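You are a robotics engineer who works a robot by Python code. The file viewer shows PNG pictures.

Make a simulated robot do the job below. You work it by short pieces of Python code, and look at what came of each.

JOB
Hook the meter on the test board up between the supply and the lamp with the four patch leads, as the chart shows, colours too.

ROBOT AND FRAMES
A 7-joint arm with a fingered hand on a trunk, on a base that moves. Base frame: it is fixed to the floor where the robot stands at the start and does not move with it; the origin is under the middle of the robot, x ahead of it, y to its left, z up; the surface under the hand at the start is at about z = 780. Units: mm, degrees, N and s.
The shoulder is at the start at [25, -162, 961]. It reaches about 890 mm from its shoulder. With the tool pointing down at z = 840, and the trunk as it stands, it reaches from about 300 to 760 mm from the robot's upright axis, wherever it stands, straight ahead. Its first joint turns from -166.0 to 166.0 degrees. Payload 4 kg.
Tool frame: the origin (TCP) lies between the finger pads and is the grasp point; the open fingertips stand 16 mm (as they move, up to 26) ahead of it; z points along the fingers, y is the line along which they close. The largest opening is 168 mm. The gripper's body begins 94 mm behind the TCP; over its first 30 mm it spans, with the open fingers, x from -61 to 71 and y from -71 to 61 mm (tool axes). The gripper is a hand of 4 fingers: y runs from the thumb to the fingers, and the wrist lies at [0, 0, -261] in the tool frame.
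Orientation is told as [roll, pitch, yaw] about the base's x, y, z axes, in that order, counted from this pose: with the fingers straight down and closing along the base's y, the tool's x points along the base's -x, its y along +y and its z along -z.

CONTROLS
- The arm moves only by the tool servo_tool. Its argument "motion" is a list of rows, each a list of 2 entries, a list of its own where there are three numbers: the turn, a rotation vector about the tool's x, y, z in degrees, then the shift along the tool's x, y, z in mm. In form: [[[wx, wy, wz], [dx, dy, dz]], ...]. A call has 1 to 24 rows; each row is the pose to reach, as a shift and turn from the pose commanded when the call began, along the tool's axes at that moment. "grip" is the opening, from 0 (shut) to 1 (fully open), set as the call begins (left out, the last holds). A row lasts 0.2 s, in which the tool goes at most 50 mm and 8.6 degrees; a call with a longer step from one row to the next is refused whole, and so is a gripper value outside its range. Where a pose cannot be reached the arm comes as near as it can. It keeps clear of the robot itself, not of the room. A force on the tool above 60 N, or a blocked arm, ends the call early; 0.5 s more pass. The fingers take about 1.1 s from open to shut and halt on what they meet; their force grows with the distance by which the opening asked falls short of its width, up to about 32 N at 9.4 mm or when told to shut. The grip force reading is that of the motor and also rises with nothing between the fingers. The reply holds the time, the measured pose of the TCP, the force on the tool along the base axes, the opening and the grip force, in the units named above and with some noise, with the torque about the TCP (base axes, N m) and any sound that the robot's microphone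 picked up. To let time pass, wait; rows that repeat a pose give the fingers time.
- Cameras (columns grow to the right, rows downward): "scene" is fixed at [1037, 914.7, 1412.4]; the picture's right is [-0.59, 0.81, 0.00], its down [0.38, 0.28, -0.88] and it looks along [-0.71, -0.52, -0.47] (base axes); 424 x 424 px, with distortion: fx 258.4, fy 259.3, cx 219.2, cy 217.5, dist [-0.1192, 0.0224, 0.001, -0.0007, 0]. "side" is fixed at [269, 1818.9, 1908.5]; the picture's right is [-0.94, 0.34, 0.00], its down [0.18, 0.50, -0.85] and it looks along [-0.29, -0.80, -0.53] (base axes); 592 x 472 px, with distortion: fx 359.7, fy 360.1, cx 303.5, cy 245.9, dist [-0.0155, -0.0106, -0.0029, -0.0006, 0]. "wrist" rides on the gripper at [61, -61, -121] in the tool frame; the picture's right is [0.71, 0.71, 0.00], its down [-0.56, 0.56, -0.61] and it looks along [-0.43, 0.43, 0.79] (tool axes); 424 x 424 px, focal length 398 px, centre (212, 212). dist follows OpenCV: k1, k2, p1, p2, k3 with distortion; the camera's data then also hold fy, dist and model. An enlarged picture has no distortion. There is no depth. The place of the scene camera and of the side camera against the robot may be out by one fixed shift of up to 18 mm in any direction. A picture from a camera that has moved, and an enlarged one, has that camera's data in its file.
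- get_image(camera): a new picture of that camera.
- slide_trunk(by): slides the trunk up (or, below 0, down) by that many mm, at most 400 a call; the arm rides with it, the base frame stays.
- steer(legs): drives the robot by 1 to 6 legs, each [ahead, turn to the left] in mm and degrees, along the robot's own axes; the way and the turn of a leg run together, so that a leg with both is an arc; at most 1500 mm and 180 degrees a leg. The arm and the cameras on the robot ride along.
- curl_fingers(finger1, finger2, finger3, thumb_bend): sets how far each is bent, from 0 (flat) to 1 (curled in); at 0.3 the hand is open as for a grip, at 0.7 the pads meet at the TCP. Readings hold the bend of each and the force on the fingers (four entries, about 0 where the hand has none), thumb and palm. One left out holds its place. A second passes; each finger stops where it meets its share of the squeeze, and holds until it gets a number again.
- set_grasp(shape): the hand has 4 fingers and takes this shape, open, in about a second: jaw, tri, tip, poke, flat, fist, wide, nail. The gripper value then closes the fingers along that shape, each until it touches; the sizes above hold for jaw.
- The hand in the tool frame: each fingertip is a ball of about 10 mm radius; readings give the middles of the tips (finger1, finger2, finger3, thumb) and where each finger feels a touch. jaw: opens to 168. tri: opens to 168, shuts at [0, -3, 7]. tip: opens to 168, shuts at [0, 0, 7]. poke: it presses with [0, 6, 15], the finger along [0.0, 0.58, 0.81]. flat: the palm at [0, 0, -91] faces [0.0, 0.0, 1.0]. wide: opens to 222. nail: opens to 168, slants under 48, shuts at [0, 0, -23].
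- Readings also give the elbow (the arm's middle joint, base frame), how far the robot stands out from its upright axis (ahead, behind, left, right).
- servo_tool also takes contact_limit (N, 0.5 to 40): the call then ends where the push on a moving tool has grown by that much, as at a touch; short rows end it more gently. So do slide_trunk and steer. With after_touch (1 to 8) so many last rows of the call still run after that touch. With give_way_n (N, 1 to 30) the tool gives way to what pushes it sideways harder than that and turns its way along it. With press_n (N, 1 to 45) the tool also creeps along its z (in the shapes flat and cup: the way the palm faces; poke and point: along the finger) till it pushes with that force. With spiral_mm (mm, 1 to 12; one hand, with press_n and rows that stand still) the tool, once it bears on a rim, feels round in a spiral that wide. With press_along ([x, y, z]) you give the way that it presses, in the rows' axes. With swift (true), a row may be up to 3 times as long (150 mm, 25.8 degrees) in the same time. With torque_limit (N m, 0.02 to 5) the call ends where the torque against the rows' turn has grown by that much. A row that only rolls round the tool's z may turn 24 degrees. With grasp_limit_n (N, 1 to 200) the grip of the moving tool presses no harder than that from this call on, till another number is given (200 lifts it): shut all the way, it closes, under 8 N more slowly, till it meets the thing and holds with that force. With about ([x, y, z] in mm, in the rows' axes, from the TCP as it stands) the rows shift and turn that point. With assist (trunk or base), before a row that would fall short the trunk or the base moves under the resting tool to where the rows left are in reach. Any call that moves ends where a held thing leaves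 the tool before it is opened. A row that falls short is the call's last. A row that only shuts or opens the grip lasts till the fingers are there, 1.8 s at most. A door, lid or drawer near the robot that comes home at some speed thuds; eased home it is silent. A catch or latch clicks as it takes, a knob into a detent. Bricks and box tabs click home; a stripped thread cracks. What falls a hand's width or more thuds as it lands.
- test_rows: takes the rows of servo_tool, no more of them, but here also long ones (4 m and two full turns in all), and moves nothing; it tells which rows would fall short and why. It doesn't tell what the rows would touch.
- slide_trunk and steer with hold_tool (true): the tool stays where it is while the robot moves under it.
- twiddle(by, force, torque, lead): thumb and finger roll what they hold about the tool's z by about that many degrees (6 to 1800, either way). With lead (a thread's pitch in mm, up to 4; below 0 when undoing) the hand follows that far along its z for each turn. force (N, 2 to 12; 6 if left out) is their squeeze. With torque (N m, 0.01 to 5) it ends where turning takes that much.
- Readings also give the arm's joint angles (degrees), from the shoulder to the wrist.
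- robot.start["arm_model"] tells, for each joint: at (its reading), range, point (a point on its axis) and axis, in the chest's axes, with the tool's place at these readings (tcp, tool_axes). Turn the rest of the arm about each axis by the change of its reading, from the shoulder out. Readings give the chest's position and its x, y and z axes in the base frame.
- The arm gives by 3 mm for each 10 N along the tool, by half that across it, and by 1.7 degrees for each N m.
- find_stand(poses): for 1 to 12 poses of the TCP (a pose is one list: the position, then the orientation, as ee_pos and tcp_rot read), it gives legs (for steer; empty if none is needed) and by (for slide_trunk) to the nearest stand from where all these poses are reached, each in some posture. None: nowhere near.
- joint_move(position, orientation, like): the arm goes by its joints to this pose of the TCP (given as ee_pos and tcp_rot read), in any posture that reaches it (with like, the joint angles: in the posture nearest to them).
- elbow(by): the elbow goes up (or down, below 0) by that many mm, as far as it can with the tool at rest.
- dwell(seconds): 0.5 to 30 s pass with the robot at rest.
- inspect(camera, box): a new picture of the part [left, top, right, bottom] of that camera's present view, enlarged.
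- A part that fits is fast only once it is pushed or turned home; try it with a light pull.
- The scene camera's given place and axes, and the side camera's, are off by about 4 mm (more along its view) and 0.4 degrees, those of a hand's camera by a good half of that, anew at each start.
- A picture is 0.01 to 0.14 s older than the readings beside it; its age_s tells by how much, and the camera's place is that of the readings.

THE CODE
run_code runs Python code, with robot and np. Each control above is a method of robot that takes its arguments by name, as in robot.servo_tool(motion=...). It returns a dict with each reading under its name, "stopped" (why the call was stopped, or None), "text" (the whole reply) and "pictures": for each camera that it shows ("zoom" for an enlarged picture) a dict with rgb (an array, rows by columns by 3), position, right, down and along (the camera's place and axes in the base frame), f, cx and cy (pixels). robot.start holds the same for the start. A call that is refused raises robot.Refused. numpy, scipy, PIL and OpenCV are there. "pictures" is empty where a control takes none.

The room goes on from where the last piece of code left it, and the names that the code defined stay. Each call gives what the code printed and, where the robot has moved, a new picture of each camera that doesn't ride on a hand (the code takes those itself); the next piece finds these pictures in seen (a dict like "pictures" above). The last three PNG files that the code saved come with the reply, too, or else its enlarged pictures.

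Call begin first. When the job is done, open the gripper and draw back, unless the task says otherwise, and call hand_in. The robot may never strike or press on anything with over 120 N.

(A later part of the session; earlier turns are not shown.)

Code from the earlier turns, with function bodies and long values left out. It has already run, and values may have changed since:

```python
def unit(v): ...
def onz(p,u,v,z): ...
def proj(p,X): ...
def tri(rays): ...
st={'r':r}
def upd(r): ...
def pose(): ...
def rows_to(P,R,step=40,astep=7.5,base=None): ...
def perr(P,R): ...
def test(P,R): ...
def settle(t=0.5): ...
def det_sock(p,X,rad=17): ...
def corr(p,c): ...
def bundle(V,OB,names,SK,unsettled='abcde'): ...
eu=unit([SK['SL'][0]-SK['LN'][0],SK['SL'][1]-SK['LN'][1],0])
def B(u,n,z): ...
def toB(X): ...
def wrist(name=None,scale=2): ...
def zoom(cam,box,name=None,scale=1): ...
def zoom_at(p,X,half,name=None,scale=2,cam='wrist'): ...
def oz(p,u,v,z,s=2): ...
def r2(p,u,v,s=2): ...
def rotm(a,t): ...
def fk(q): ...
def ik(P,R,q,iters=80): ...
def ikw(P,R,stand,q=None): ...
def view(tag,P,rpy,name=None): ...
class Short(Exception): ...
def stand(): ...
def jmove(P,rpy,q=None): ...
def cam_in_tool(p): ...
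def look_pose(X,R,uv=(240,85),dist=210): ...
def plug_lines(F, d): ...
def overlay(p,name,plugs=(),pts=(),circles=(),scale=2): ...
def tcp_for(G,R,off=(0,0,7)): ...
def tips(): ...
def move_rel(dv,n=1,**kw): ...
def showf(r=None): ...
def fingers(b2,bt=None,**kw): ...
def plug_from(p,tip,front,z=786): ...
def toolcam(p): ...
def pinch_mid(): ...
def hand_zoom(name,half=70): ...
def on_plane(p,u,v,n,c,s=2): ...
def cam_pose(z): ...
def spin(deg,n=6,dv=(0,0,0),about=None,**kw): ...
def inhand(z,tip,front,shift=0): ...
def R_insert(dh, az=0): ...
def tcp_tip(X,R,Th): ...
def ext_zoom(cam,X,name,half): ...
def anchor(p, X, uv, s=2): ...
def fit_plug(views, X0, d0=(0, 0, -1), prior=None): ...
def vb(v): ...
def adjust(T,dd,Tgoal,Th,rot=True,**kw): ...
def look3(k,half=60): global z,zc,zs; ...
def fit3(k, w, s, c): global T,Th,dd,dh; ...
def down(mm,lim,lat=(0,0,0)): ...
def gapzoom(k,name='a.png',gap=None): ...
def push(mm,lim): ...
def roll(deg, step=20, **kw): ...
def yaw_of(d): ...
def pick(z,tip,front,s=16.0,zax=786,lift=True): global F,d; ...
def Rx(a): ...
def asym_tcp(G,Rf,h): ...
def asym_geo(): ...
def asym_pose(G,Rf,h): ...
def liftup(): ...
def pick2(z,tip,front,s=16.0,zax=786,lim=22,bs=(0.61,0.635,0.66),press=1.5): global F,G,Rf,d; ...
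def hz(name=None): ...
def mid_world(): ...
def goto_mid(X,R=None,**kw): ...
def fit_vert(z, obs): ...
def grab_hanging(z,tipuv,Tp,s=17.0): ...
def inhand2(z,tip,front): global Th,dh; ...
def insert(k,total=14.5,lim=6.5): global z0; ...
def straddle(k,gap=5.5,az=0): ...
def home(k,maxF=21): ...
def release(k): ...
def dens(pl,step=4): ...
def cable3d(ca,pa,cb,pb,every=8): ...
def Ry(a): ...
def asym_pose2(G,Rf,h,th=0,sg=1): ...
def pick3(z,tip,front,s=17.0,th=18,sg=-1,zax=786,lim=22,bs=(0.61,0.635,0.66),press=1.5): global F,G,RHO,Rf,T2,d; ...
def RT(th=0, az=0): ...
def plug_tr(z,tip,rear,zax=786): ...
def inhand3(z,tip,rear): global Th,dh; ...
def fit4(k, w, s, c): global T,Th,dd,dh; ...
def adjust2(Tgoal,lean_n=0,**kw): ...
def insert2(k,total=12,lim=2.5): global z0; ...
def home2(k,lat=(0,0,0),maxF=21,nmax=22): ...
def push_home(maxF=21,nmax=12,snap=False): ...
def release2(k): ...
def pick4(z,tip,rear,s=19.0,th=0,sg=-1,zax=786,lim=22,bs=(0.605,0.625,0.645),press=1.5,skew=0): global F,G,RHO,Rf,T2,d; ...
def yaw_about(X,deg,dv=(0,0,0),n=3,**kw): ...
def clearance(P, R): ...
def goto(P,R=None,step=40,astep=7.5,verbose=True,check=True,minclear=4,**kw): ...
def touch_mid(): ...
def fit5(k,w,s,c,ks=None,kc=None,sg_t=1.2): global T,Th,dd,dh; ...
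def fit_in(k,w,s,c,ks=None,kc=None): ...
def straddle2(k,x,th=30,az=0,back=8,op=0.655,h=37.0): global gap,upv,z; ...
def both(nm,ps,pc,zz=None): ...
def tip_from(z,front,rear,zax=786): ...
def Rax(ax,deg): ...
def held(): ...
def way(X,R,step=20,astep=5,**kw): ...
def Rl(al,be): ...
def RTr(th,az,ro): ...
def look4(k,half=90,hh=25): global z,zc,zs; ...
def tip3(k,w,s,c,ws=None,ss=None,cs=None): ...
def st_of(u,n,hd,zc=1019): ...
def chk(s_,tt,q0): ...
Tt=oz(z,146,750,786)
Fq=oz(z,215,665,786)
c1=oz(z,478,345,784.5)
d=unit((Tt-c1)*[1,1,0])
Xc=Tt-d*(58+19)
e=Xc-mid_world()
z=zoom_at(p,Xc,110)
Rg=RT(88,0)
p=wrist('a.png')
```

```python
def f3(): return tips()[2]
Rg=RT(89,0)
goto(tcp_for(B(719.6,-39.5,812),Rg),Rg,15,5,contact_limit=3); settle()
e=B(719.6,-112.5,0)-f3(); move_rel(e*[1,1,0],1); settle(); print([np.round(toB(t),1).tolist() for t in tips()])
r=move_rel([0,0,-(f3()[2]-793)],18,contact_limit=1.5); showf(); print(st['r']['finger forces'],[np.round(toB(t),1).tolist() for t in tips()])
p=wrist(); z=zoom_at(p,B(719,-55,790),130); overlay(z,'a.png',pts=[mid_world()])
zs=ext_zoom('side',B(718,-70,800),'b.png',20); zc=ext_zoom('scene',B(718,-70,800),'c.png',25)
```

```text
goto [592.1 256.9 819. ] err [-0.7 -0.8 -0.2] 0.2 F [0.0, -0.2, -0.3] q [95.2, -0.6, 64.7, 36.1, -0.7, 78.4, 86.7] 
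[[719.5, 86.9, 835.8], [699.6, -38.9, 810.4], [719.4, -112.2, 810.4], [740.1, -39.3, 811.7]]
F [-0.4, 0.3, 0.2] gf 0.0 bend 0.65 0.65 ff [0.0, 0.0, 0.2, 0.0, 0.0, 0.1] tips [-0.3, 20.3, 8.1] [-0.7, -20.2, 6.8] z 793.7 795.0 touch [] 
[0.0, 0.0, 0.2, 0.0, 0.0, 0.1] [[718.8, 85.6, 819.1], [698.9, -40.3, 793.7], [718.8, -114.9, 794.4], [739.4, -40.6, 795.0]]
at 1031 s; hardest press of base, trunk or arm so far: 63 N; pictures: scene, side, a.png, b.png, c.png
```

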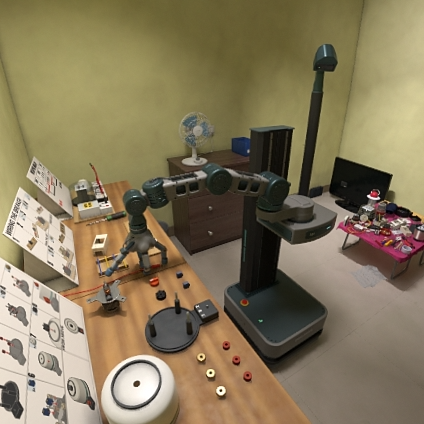

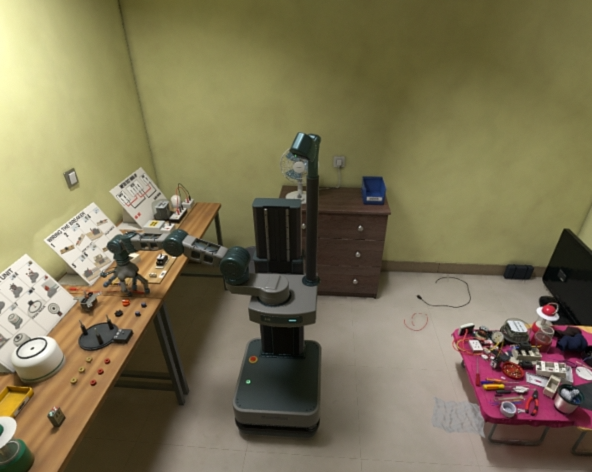

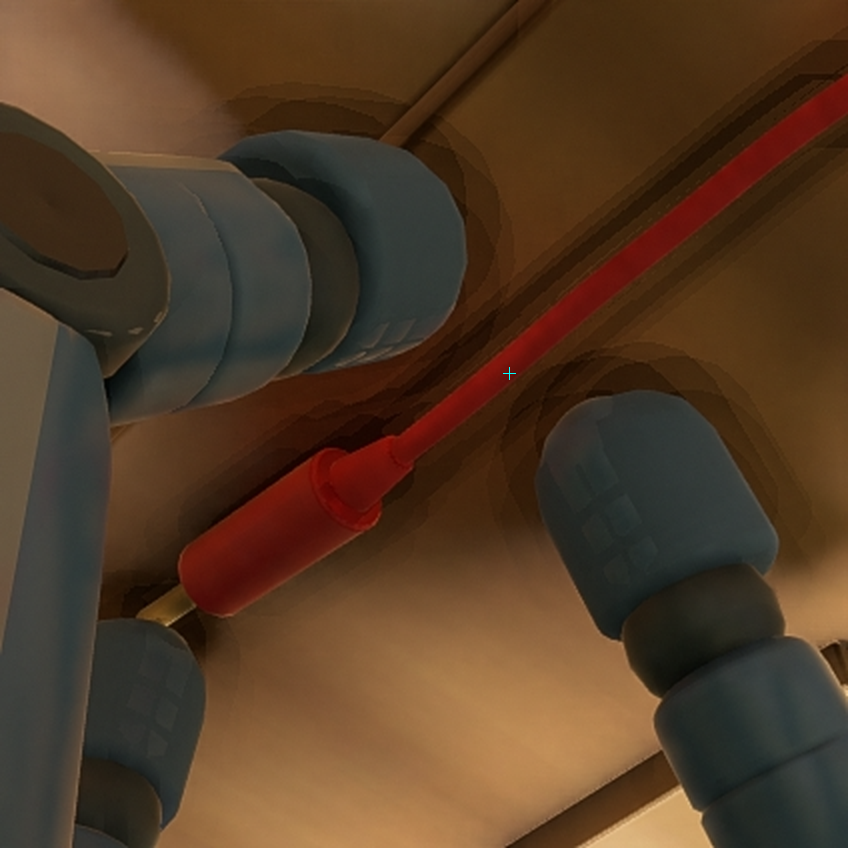

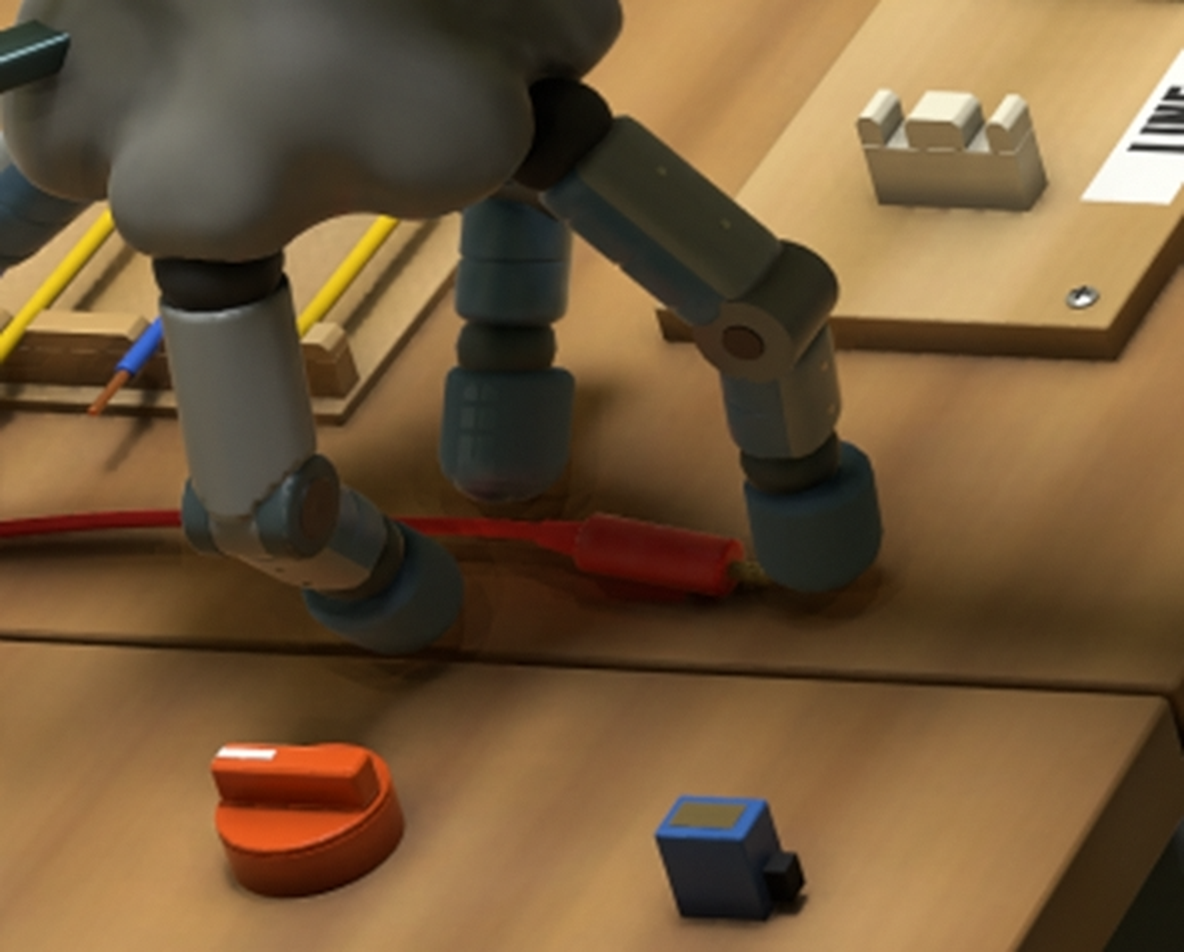

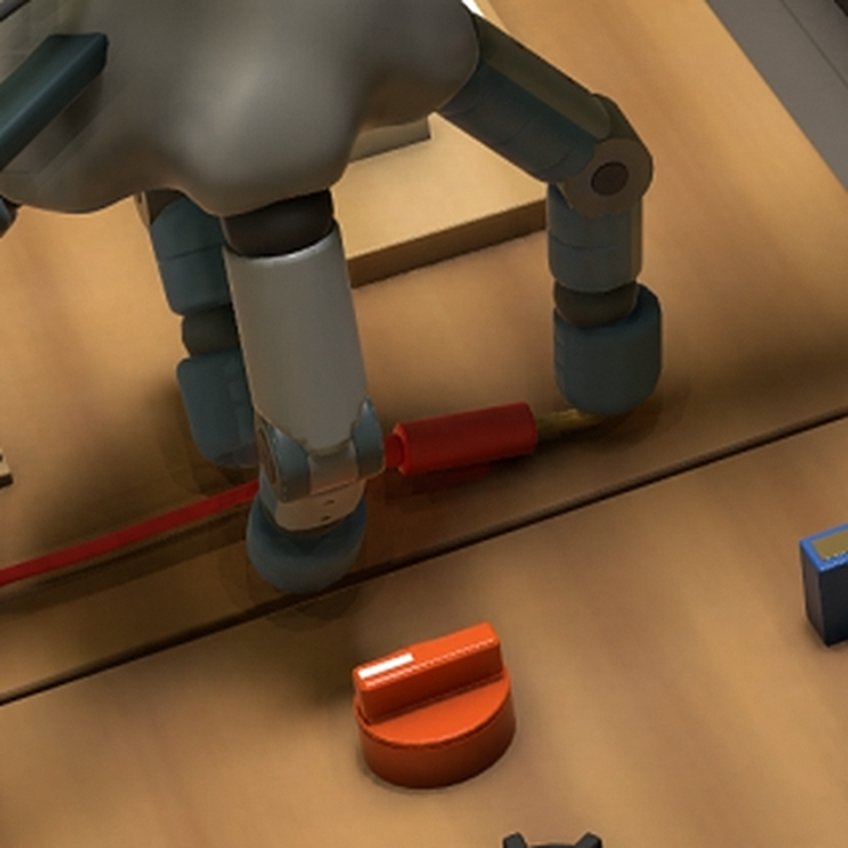

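```python
fingers(0.685); fingers(0.708); fingers(0.725); settle(); showf()
p=wrist(); z=zoom_at(p,B(719,-55,790),130); overlay(z,'a.png',pts=[mid_world()])
move_rel([0,0,25],10); settle(); showf()
zs=ext_zoom('side',B(718,-70,800),'b.png',20); zc=ext_zoom('scene',B(718,-70,800),'c.png',25)
```

```text
F [-0.1, -0.6, 0.4] gf 0.1 bend 0.68 0.68 ff [0.0, 0.0, 0.3, 0.1, 0.1, 0.0] tips [0.4, 14.5, 7.6] [-0.9, -14.4, 7.2] z 794.1 794.5 touch [] 
F [0.0, -0.3, -0.1] gf 0.5 bend 0.69 0.7 ff [0.0, 0.0, 0.3, 0.0, 0.1, 0.1] tips [0.2, 10.9, 7.7] [-0.3, -9.8, 6.8] z 794.0 794.9 touch [] 
F [-0.1, -0.1, 0.4] gf 0.2 bend 0.7 0.7 ff [0.1, 0.0, 0.3, 0.0, 0.1, 0.0] tips [0.2, 10.9, 7.7] [-0.3, -9.8, 6.8] z 794.0 794.9 touch [] 
F [0.6, 0.7, 0.9] gf 0.3 bend 0.7 0.7 ff [0.1, 0.1, 0.3, 0.0, 0.0, 0.1] tips [0.2, 10.9, 7.7] [-0.3, -9.8, 6.8] z 794.0 794.9 touch [] 
F [0.6, 0.2, 0.5] gf 0.1 bend 0.7 0.7 ff [0.0, 0.1, 0.0, 0.1, 0.0, 0.0] tips [0.2, 10.9, 7.7] [-0.3, -9.8, 6.8] z 819.6 820.5 touch []
at 1037 s; hardest press of base, trunk or arm so far: 63 N; pictures: scene, side, a.png, b.png, c.png
```

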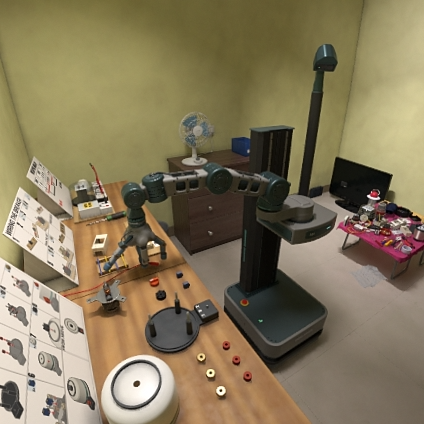

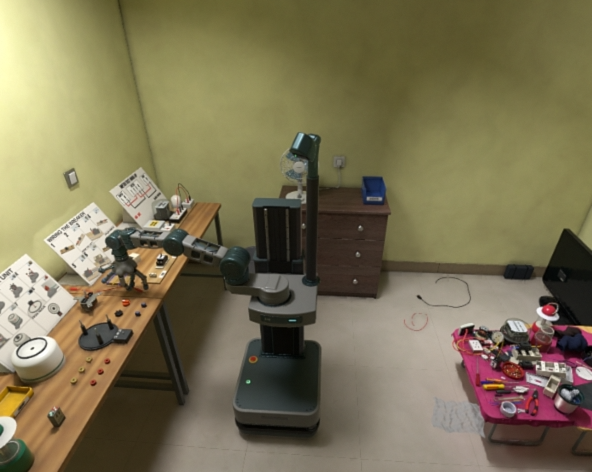

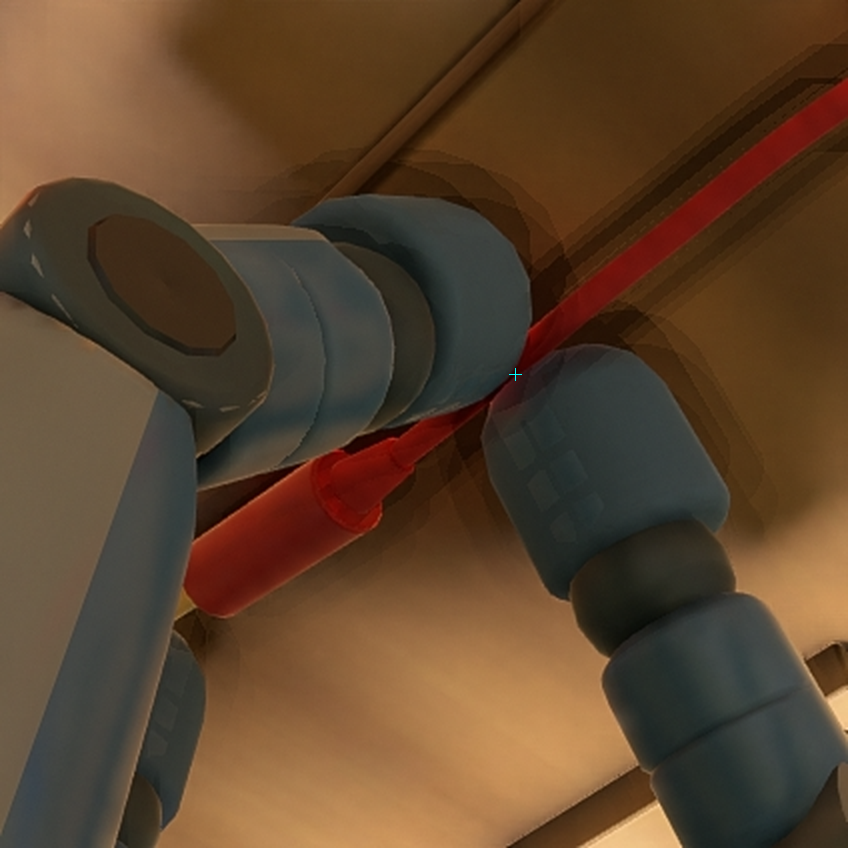

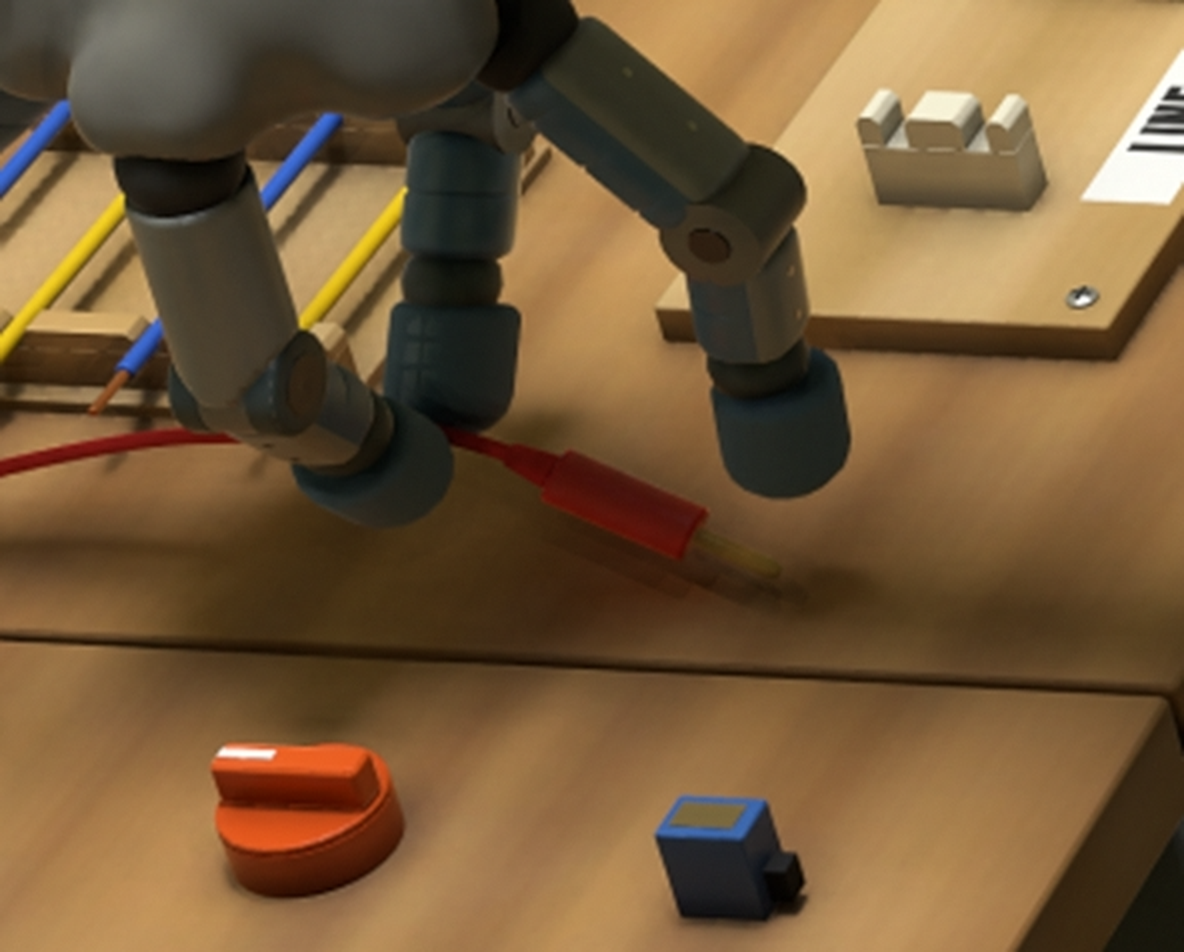

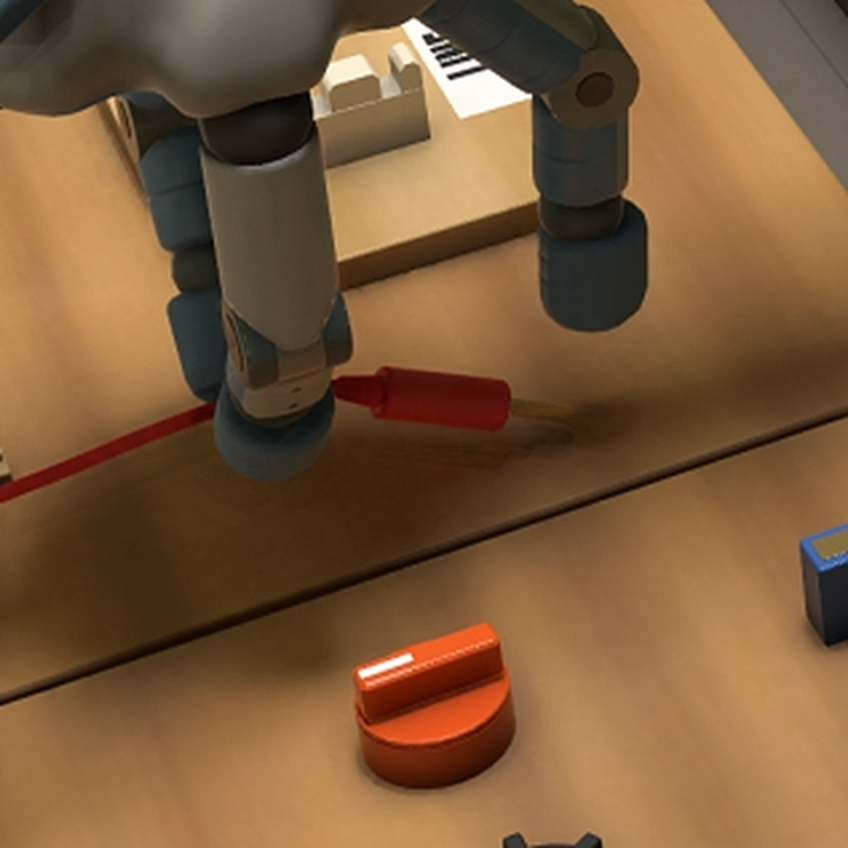

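```python
def cw_(u,n,z_,R,step=12,astep=3,**kw):
    r=goto(tcp_for(B(u,n,z_),R),R,step,astep,verbose=False,**kw); print((u,n,z_),r['fingertips'][1],r['fingertips'][3],r['joint angles'],r['stopped'] or '',[l for l in r['text'].split('\n') if 'heard' in l])
    f=r['fingertips']
    if r['stopped'] or f[1][1]-f[3][1]<18.8: raise Short('stopped or cable lost')
cw_(719,-38,900,RT(75,0)); settle()
zs=ext_zoom('side',B(718,60,880),'b.png',50); zc=ext_zoom('scene',B(718,40,880),'c.png',62)
```

```text
(719, -38, 900) [0.2, 10.9, 7.7] [-0.3, -9.8, 6.8] [99.3, -5.4, 38.3, 67.4, -1.2, 59.4, 88.1]  []
at 1040 s; hardest press of base, trunk or arm so far: 63 N; pictures: scene, side, b.png, c.png
```

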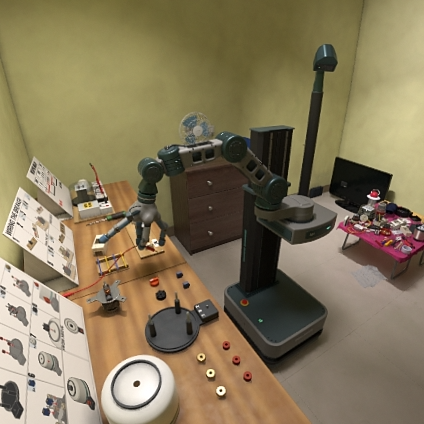

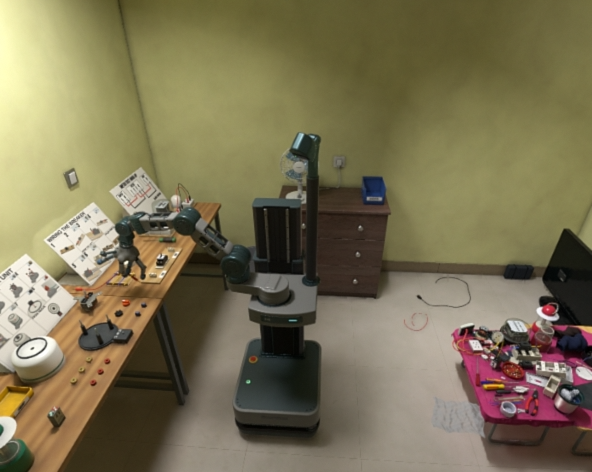

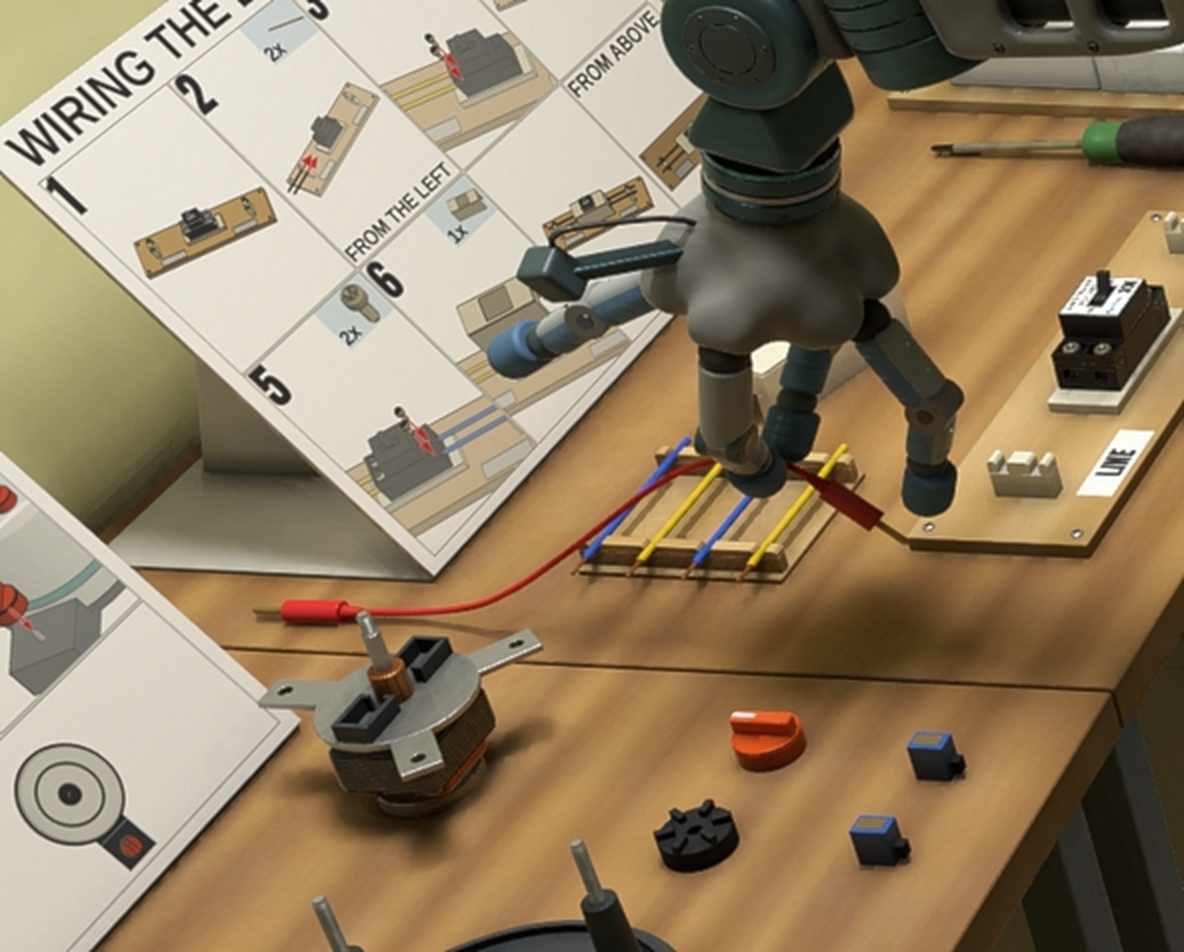

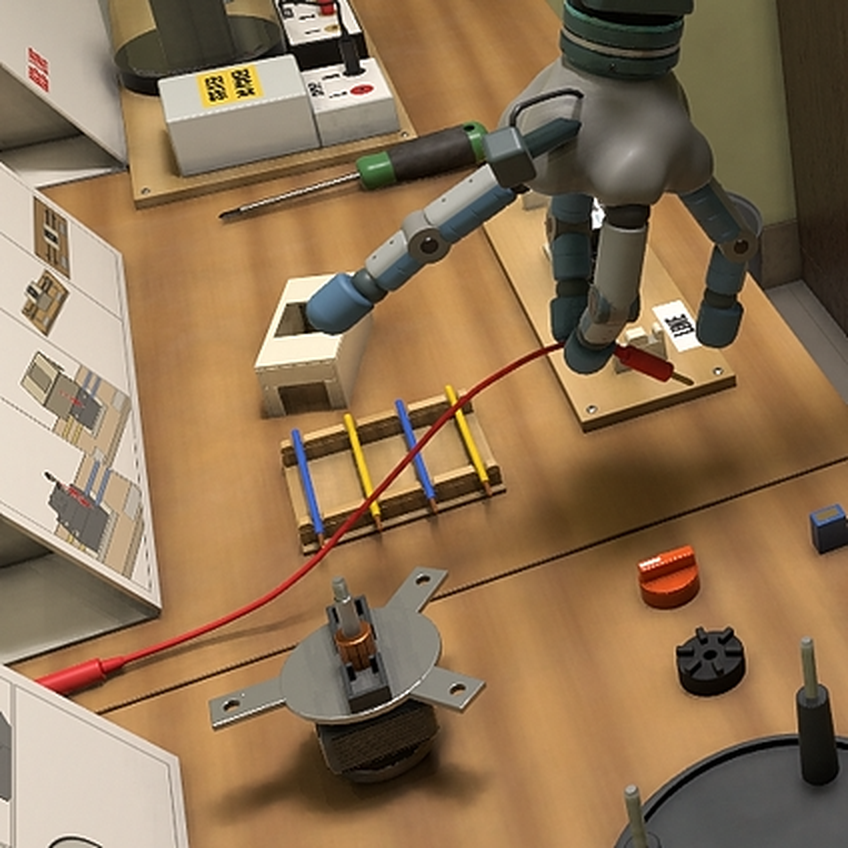

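```python
cw_(718,-45,1000,RT(70,0)); cw_(718,-50,1070,RT(65,0),8); settle()
zs=ext_zoom('side',B(718,20,950),'b.png',55); zc=ext_zoom('scene',B(718,0,950),'c.png',70)
```

```text
(718, -45, 1000) [0.2, 10.9, 7.7] [-0.3, -9.8, 6.8] [101.2, -6.6, 29.4, 63.5, -4.7, 66.9, 90.7]  []
(718, -50, 1070) [0.2, 10.9, 7.7] [-0.3, -9.8, 6.8] [99.9, -5.5, 23.9, 59.8, -4.0, 71.2, 90.0]  []
at 1046 s; hardest press of base, trunk or arm so far: 63 N; pictures: scene, side, b.png, c.png
```

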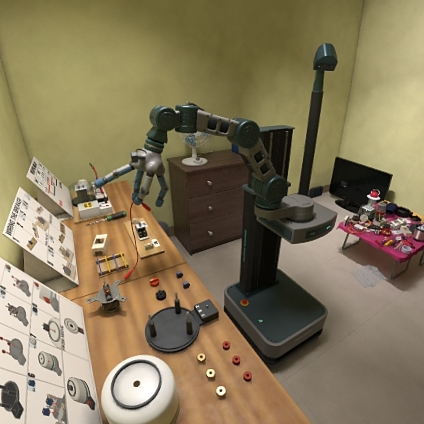

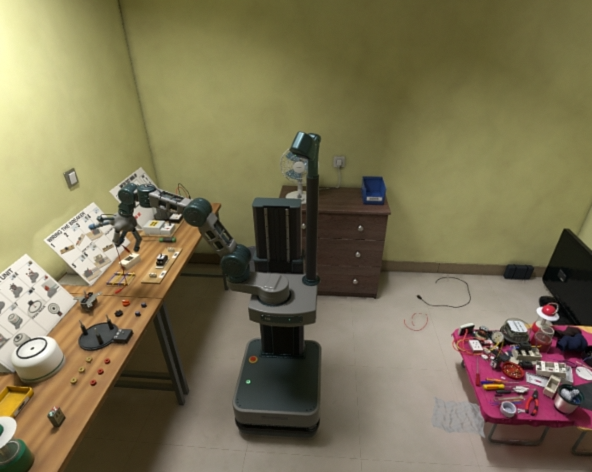

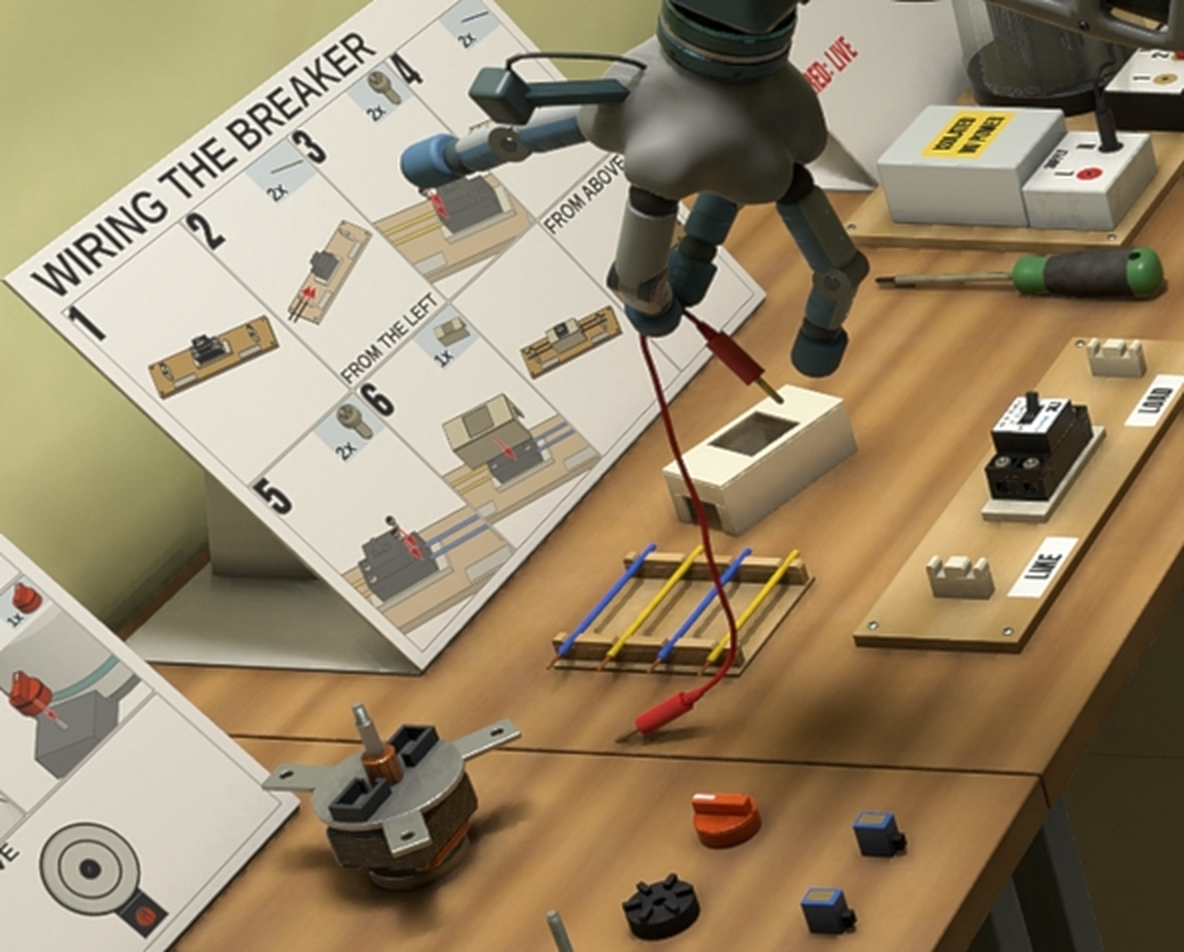

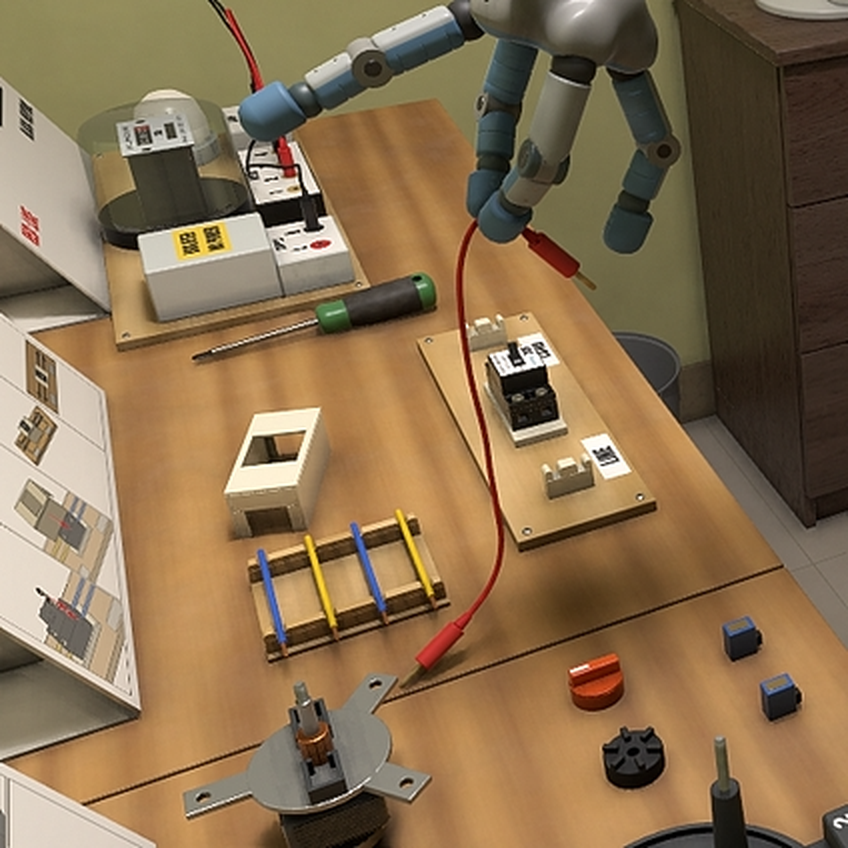

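```python
cw_(716,-40,1125,RT(60,0),5); cw_(712,-45,1215,RT(52,0),8); upd(robot.dwell(seconds=2))
zs=ext_zoom('side',B(718,-20,1020),'b.png',62); zc=ext_zoom('scene',B(718,-20,1020),'c.png',80)
```

```text
(716, -40, 1125) [0.2, 10.9, 7.7] [-0.3, -9.8, 6.8] [103.1, -7.8, 27.3, 45.1, -11.6, 77.3, 97.5]  []
Traceback (most recent call last):
  File "code209", line 1, in <module>
    cw_(716,-40,1125,RT(60,0),5); cw_(712,-45,1215,RT(52,0),8); upd(robot.dwell(seconds=2))
                                  ~~~^^^^^^^^^^^^^^^^^^^^^^^^^
  File "code207", line 2, in cw_
    r=goto(tcp_for(B(u,n,z_),R),R,step,astep,verbose=False,**kw); print((u,n,z_),r['fingertips'][1],r['fingertips'][3],r['joint angles'],r['stopped'] or '',[l for l in r['text'].split('\n') if 'heard' in l])
  File "code128", line 17, in goto
    return _goto_nocheck(P,R,step,astep,verbose,check,**kw)
  File "code22", line 14, in goto
    if 'every row is in reach' not in t['text']: raise Short(t['text'])
                                                 ^^^^^^^^^^^^^^^^^^^^^^
Short: would fall short: row 12 (row 12: the arm is stretched; short by 7.0 mm and 0.0 degrees; the last pose is in reach with the trunk moved by 50.0 mm; with assist the robot looks for a place from which the rows are in reach)
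fingertips at the last pose, as now bent (base frame): [[665.0, 217.0, 1309.0], [582.0, 243.0, 1214.0], [531.0, 276.0, 1169.0], [590.0, 261.0, 1214.0]]
at 1052 s; hardest press of base, trunk or arm so far: 63 N; pictures: scene, side
```

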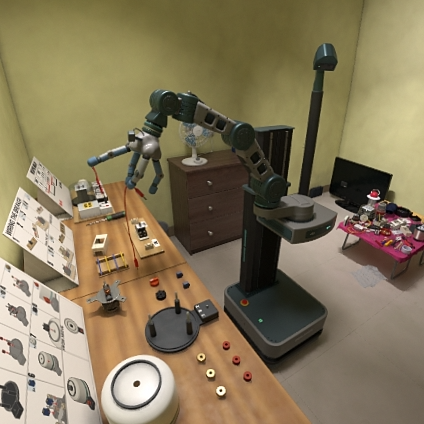

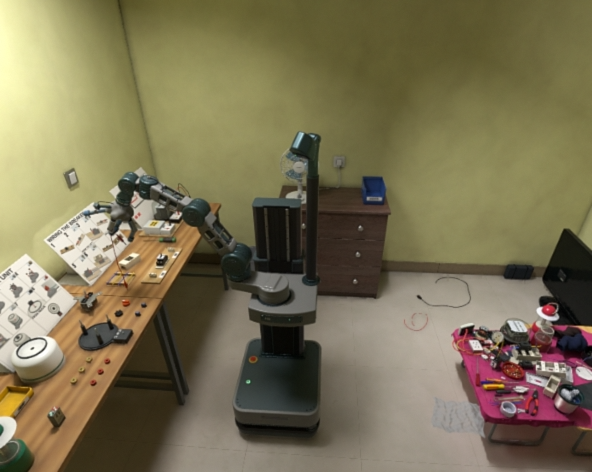

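```python
cw_(712,-65,1215,RT(46,0),7); upd(robot.dwell(seconds=2))
zs=ext_zoom('side',B(718,-20,1020),'b.png',62); zc=ext_zoom('scene',B(718,-20,1020),'c.png',80)
```

```text
(712, -65, 1215) [0.2, 10.9, 7.7] [-0.3, -9.8, 6.8] [103.5, -6.8, 11.0, 58.0, -10.9, 67.1, 95.7]  []
at 1058 s; hardest press of base, trunk or arm so far: 63 N; pictures: scene, side, b.png, c.png
```

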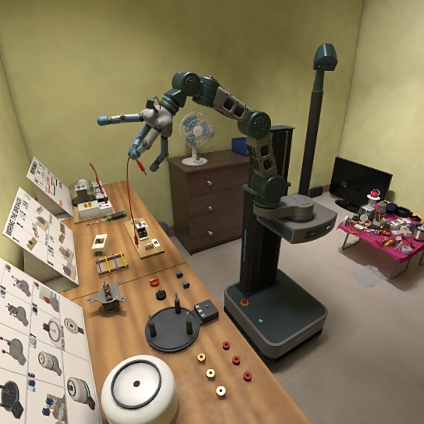

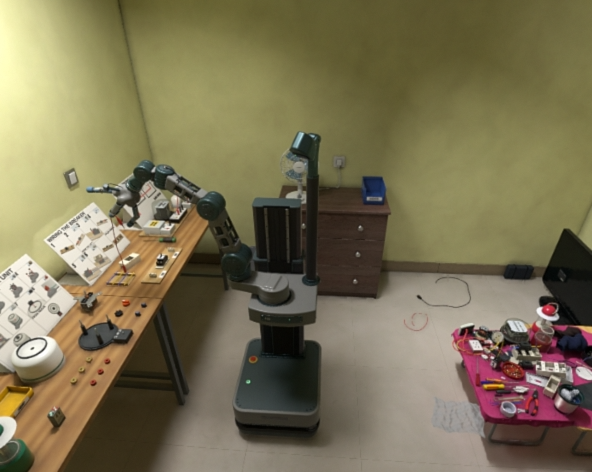

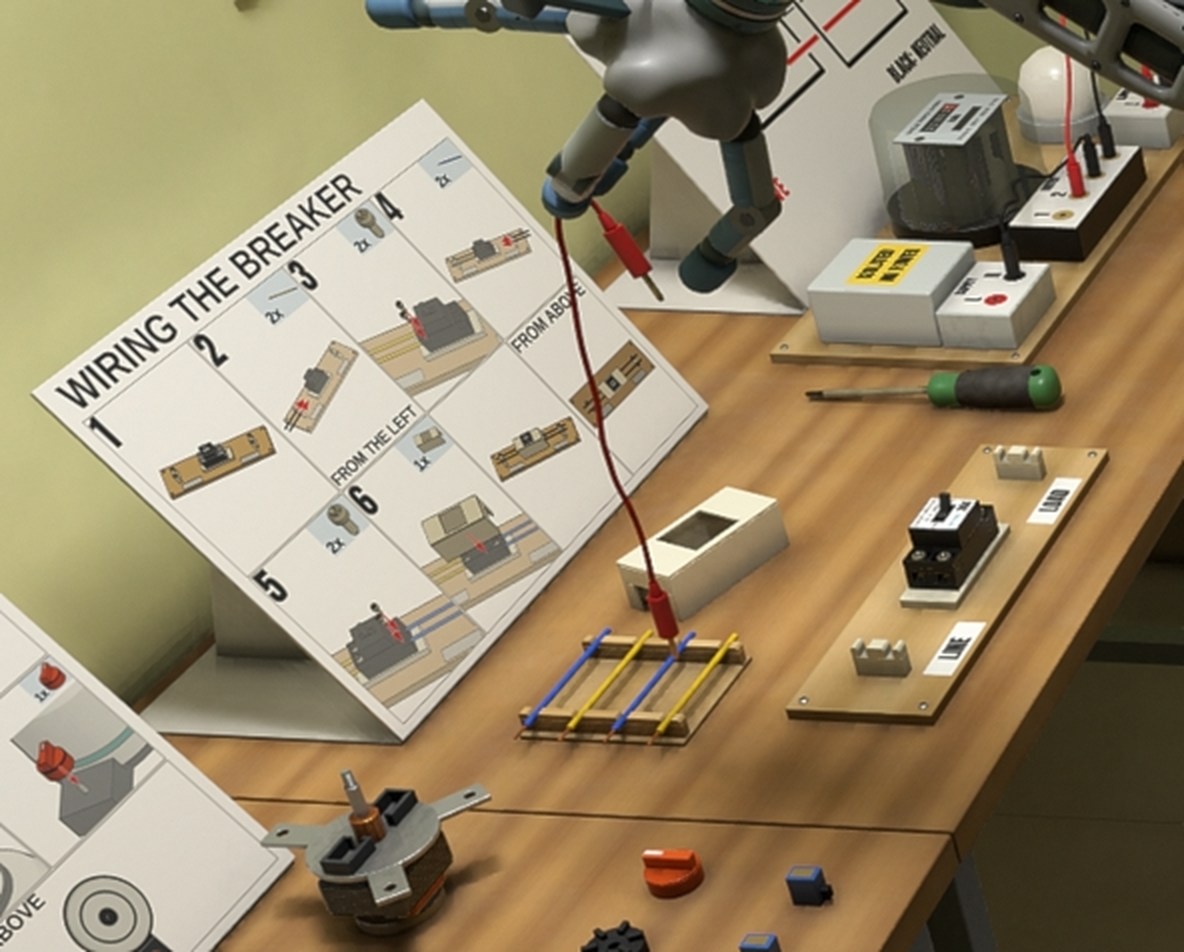

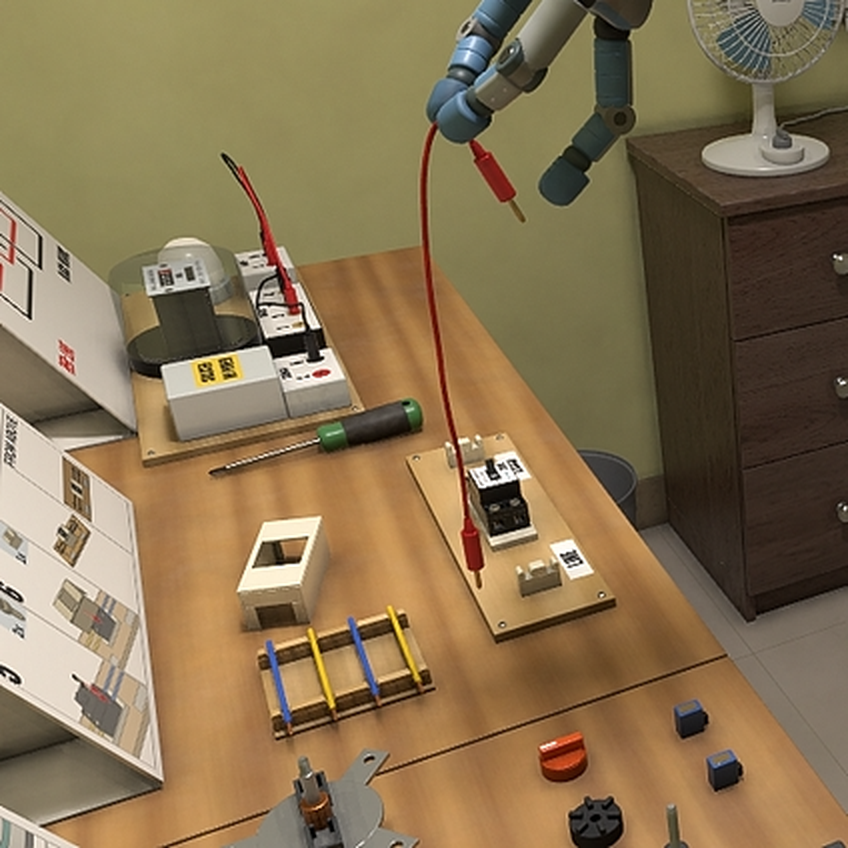

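```python
r=upd(robot.steer(legs=[[-280,0]],contact_limit=20)); print(r['stopped'],r['clock'],toB(mid_world()),r['fingertips'][1],r['fingertips'][3])
zs=ext_zoom('side',B(430,-40,1020),'a.png',55)
if not r['stopped'] and r['fingertips'][1][1]-r['fingertips'][3][1]>18.8:
    r=upd(robot.steer(legs=[[-270,0]],contact_limit=20)); print(r['stopped'],r['clock'],toB(mid_world()),r['fingertips'][1],r['fingertips'][3],toB(np.array([*r['robot x, y, heading'][:2],0])))
upd(robot.dwell(seconds=2))
zs=ext_zoom('side',B(130,-40,1020),'b.png',50); zc=ext_zoom('scene',B(130,-40,1020),'c.png',55)
```

```text
None 1064.3 [ 434.1  -59.5 1211.6] [0.2, 10.9, 7.7] [-0.3, -9.8, 6.8]
None 1070.8 [ 172.1  -59.1 1213.3] [0.2, 10.9, 7.7] [-0.3, -9.8, 6.8] [ 172. -740.    0.]
at 1074 s; hardest press of base, trunk or arm so far: 63 N; pictures: scene, side, a.png, b.png, c.png
```

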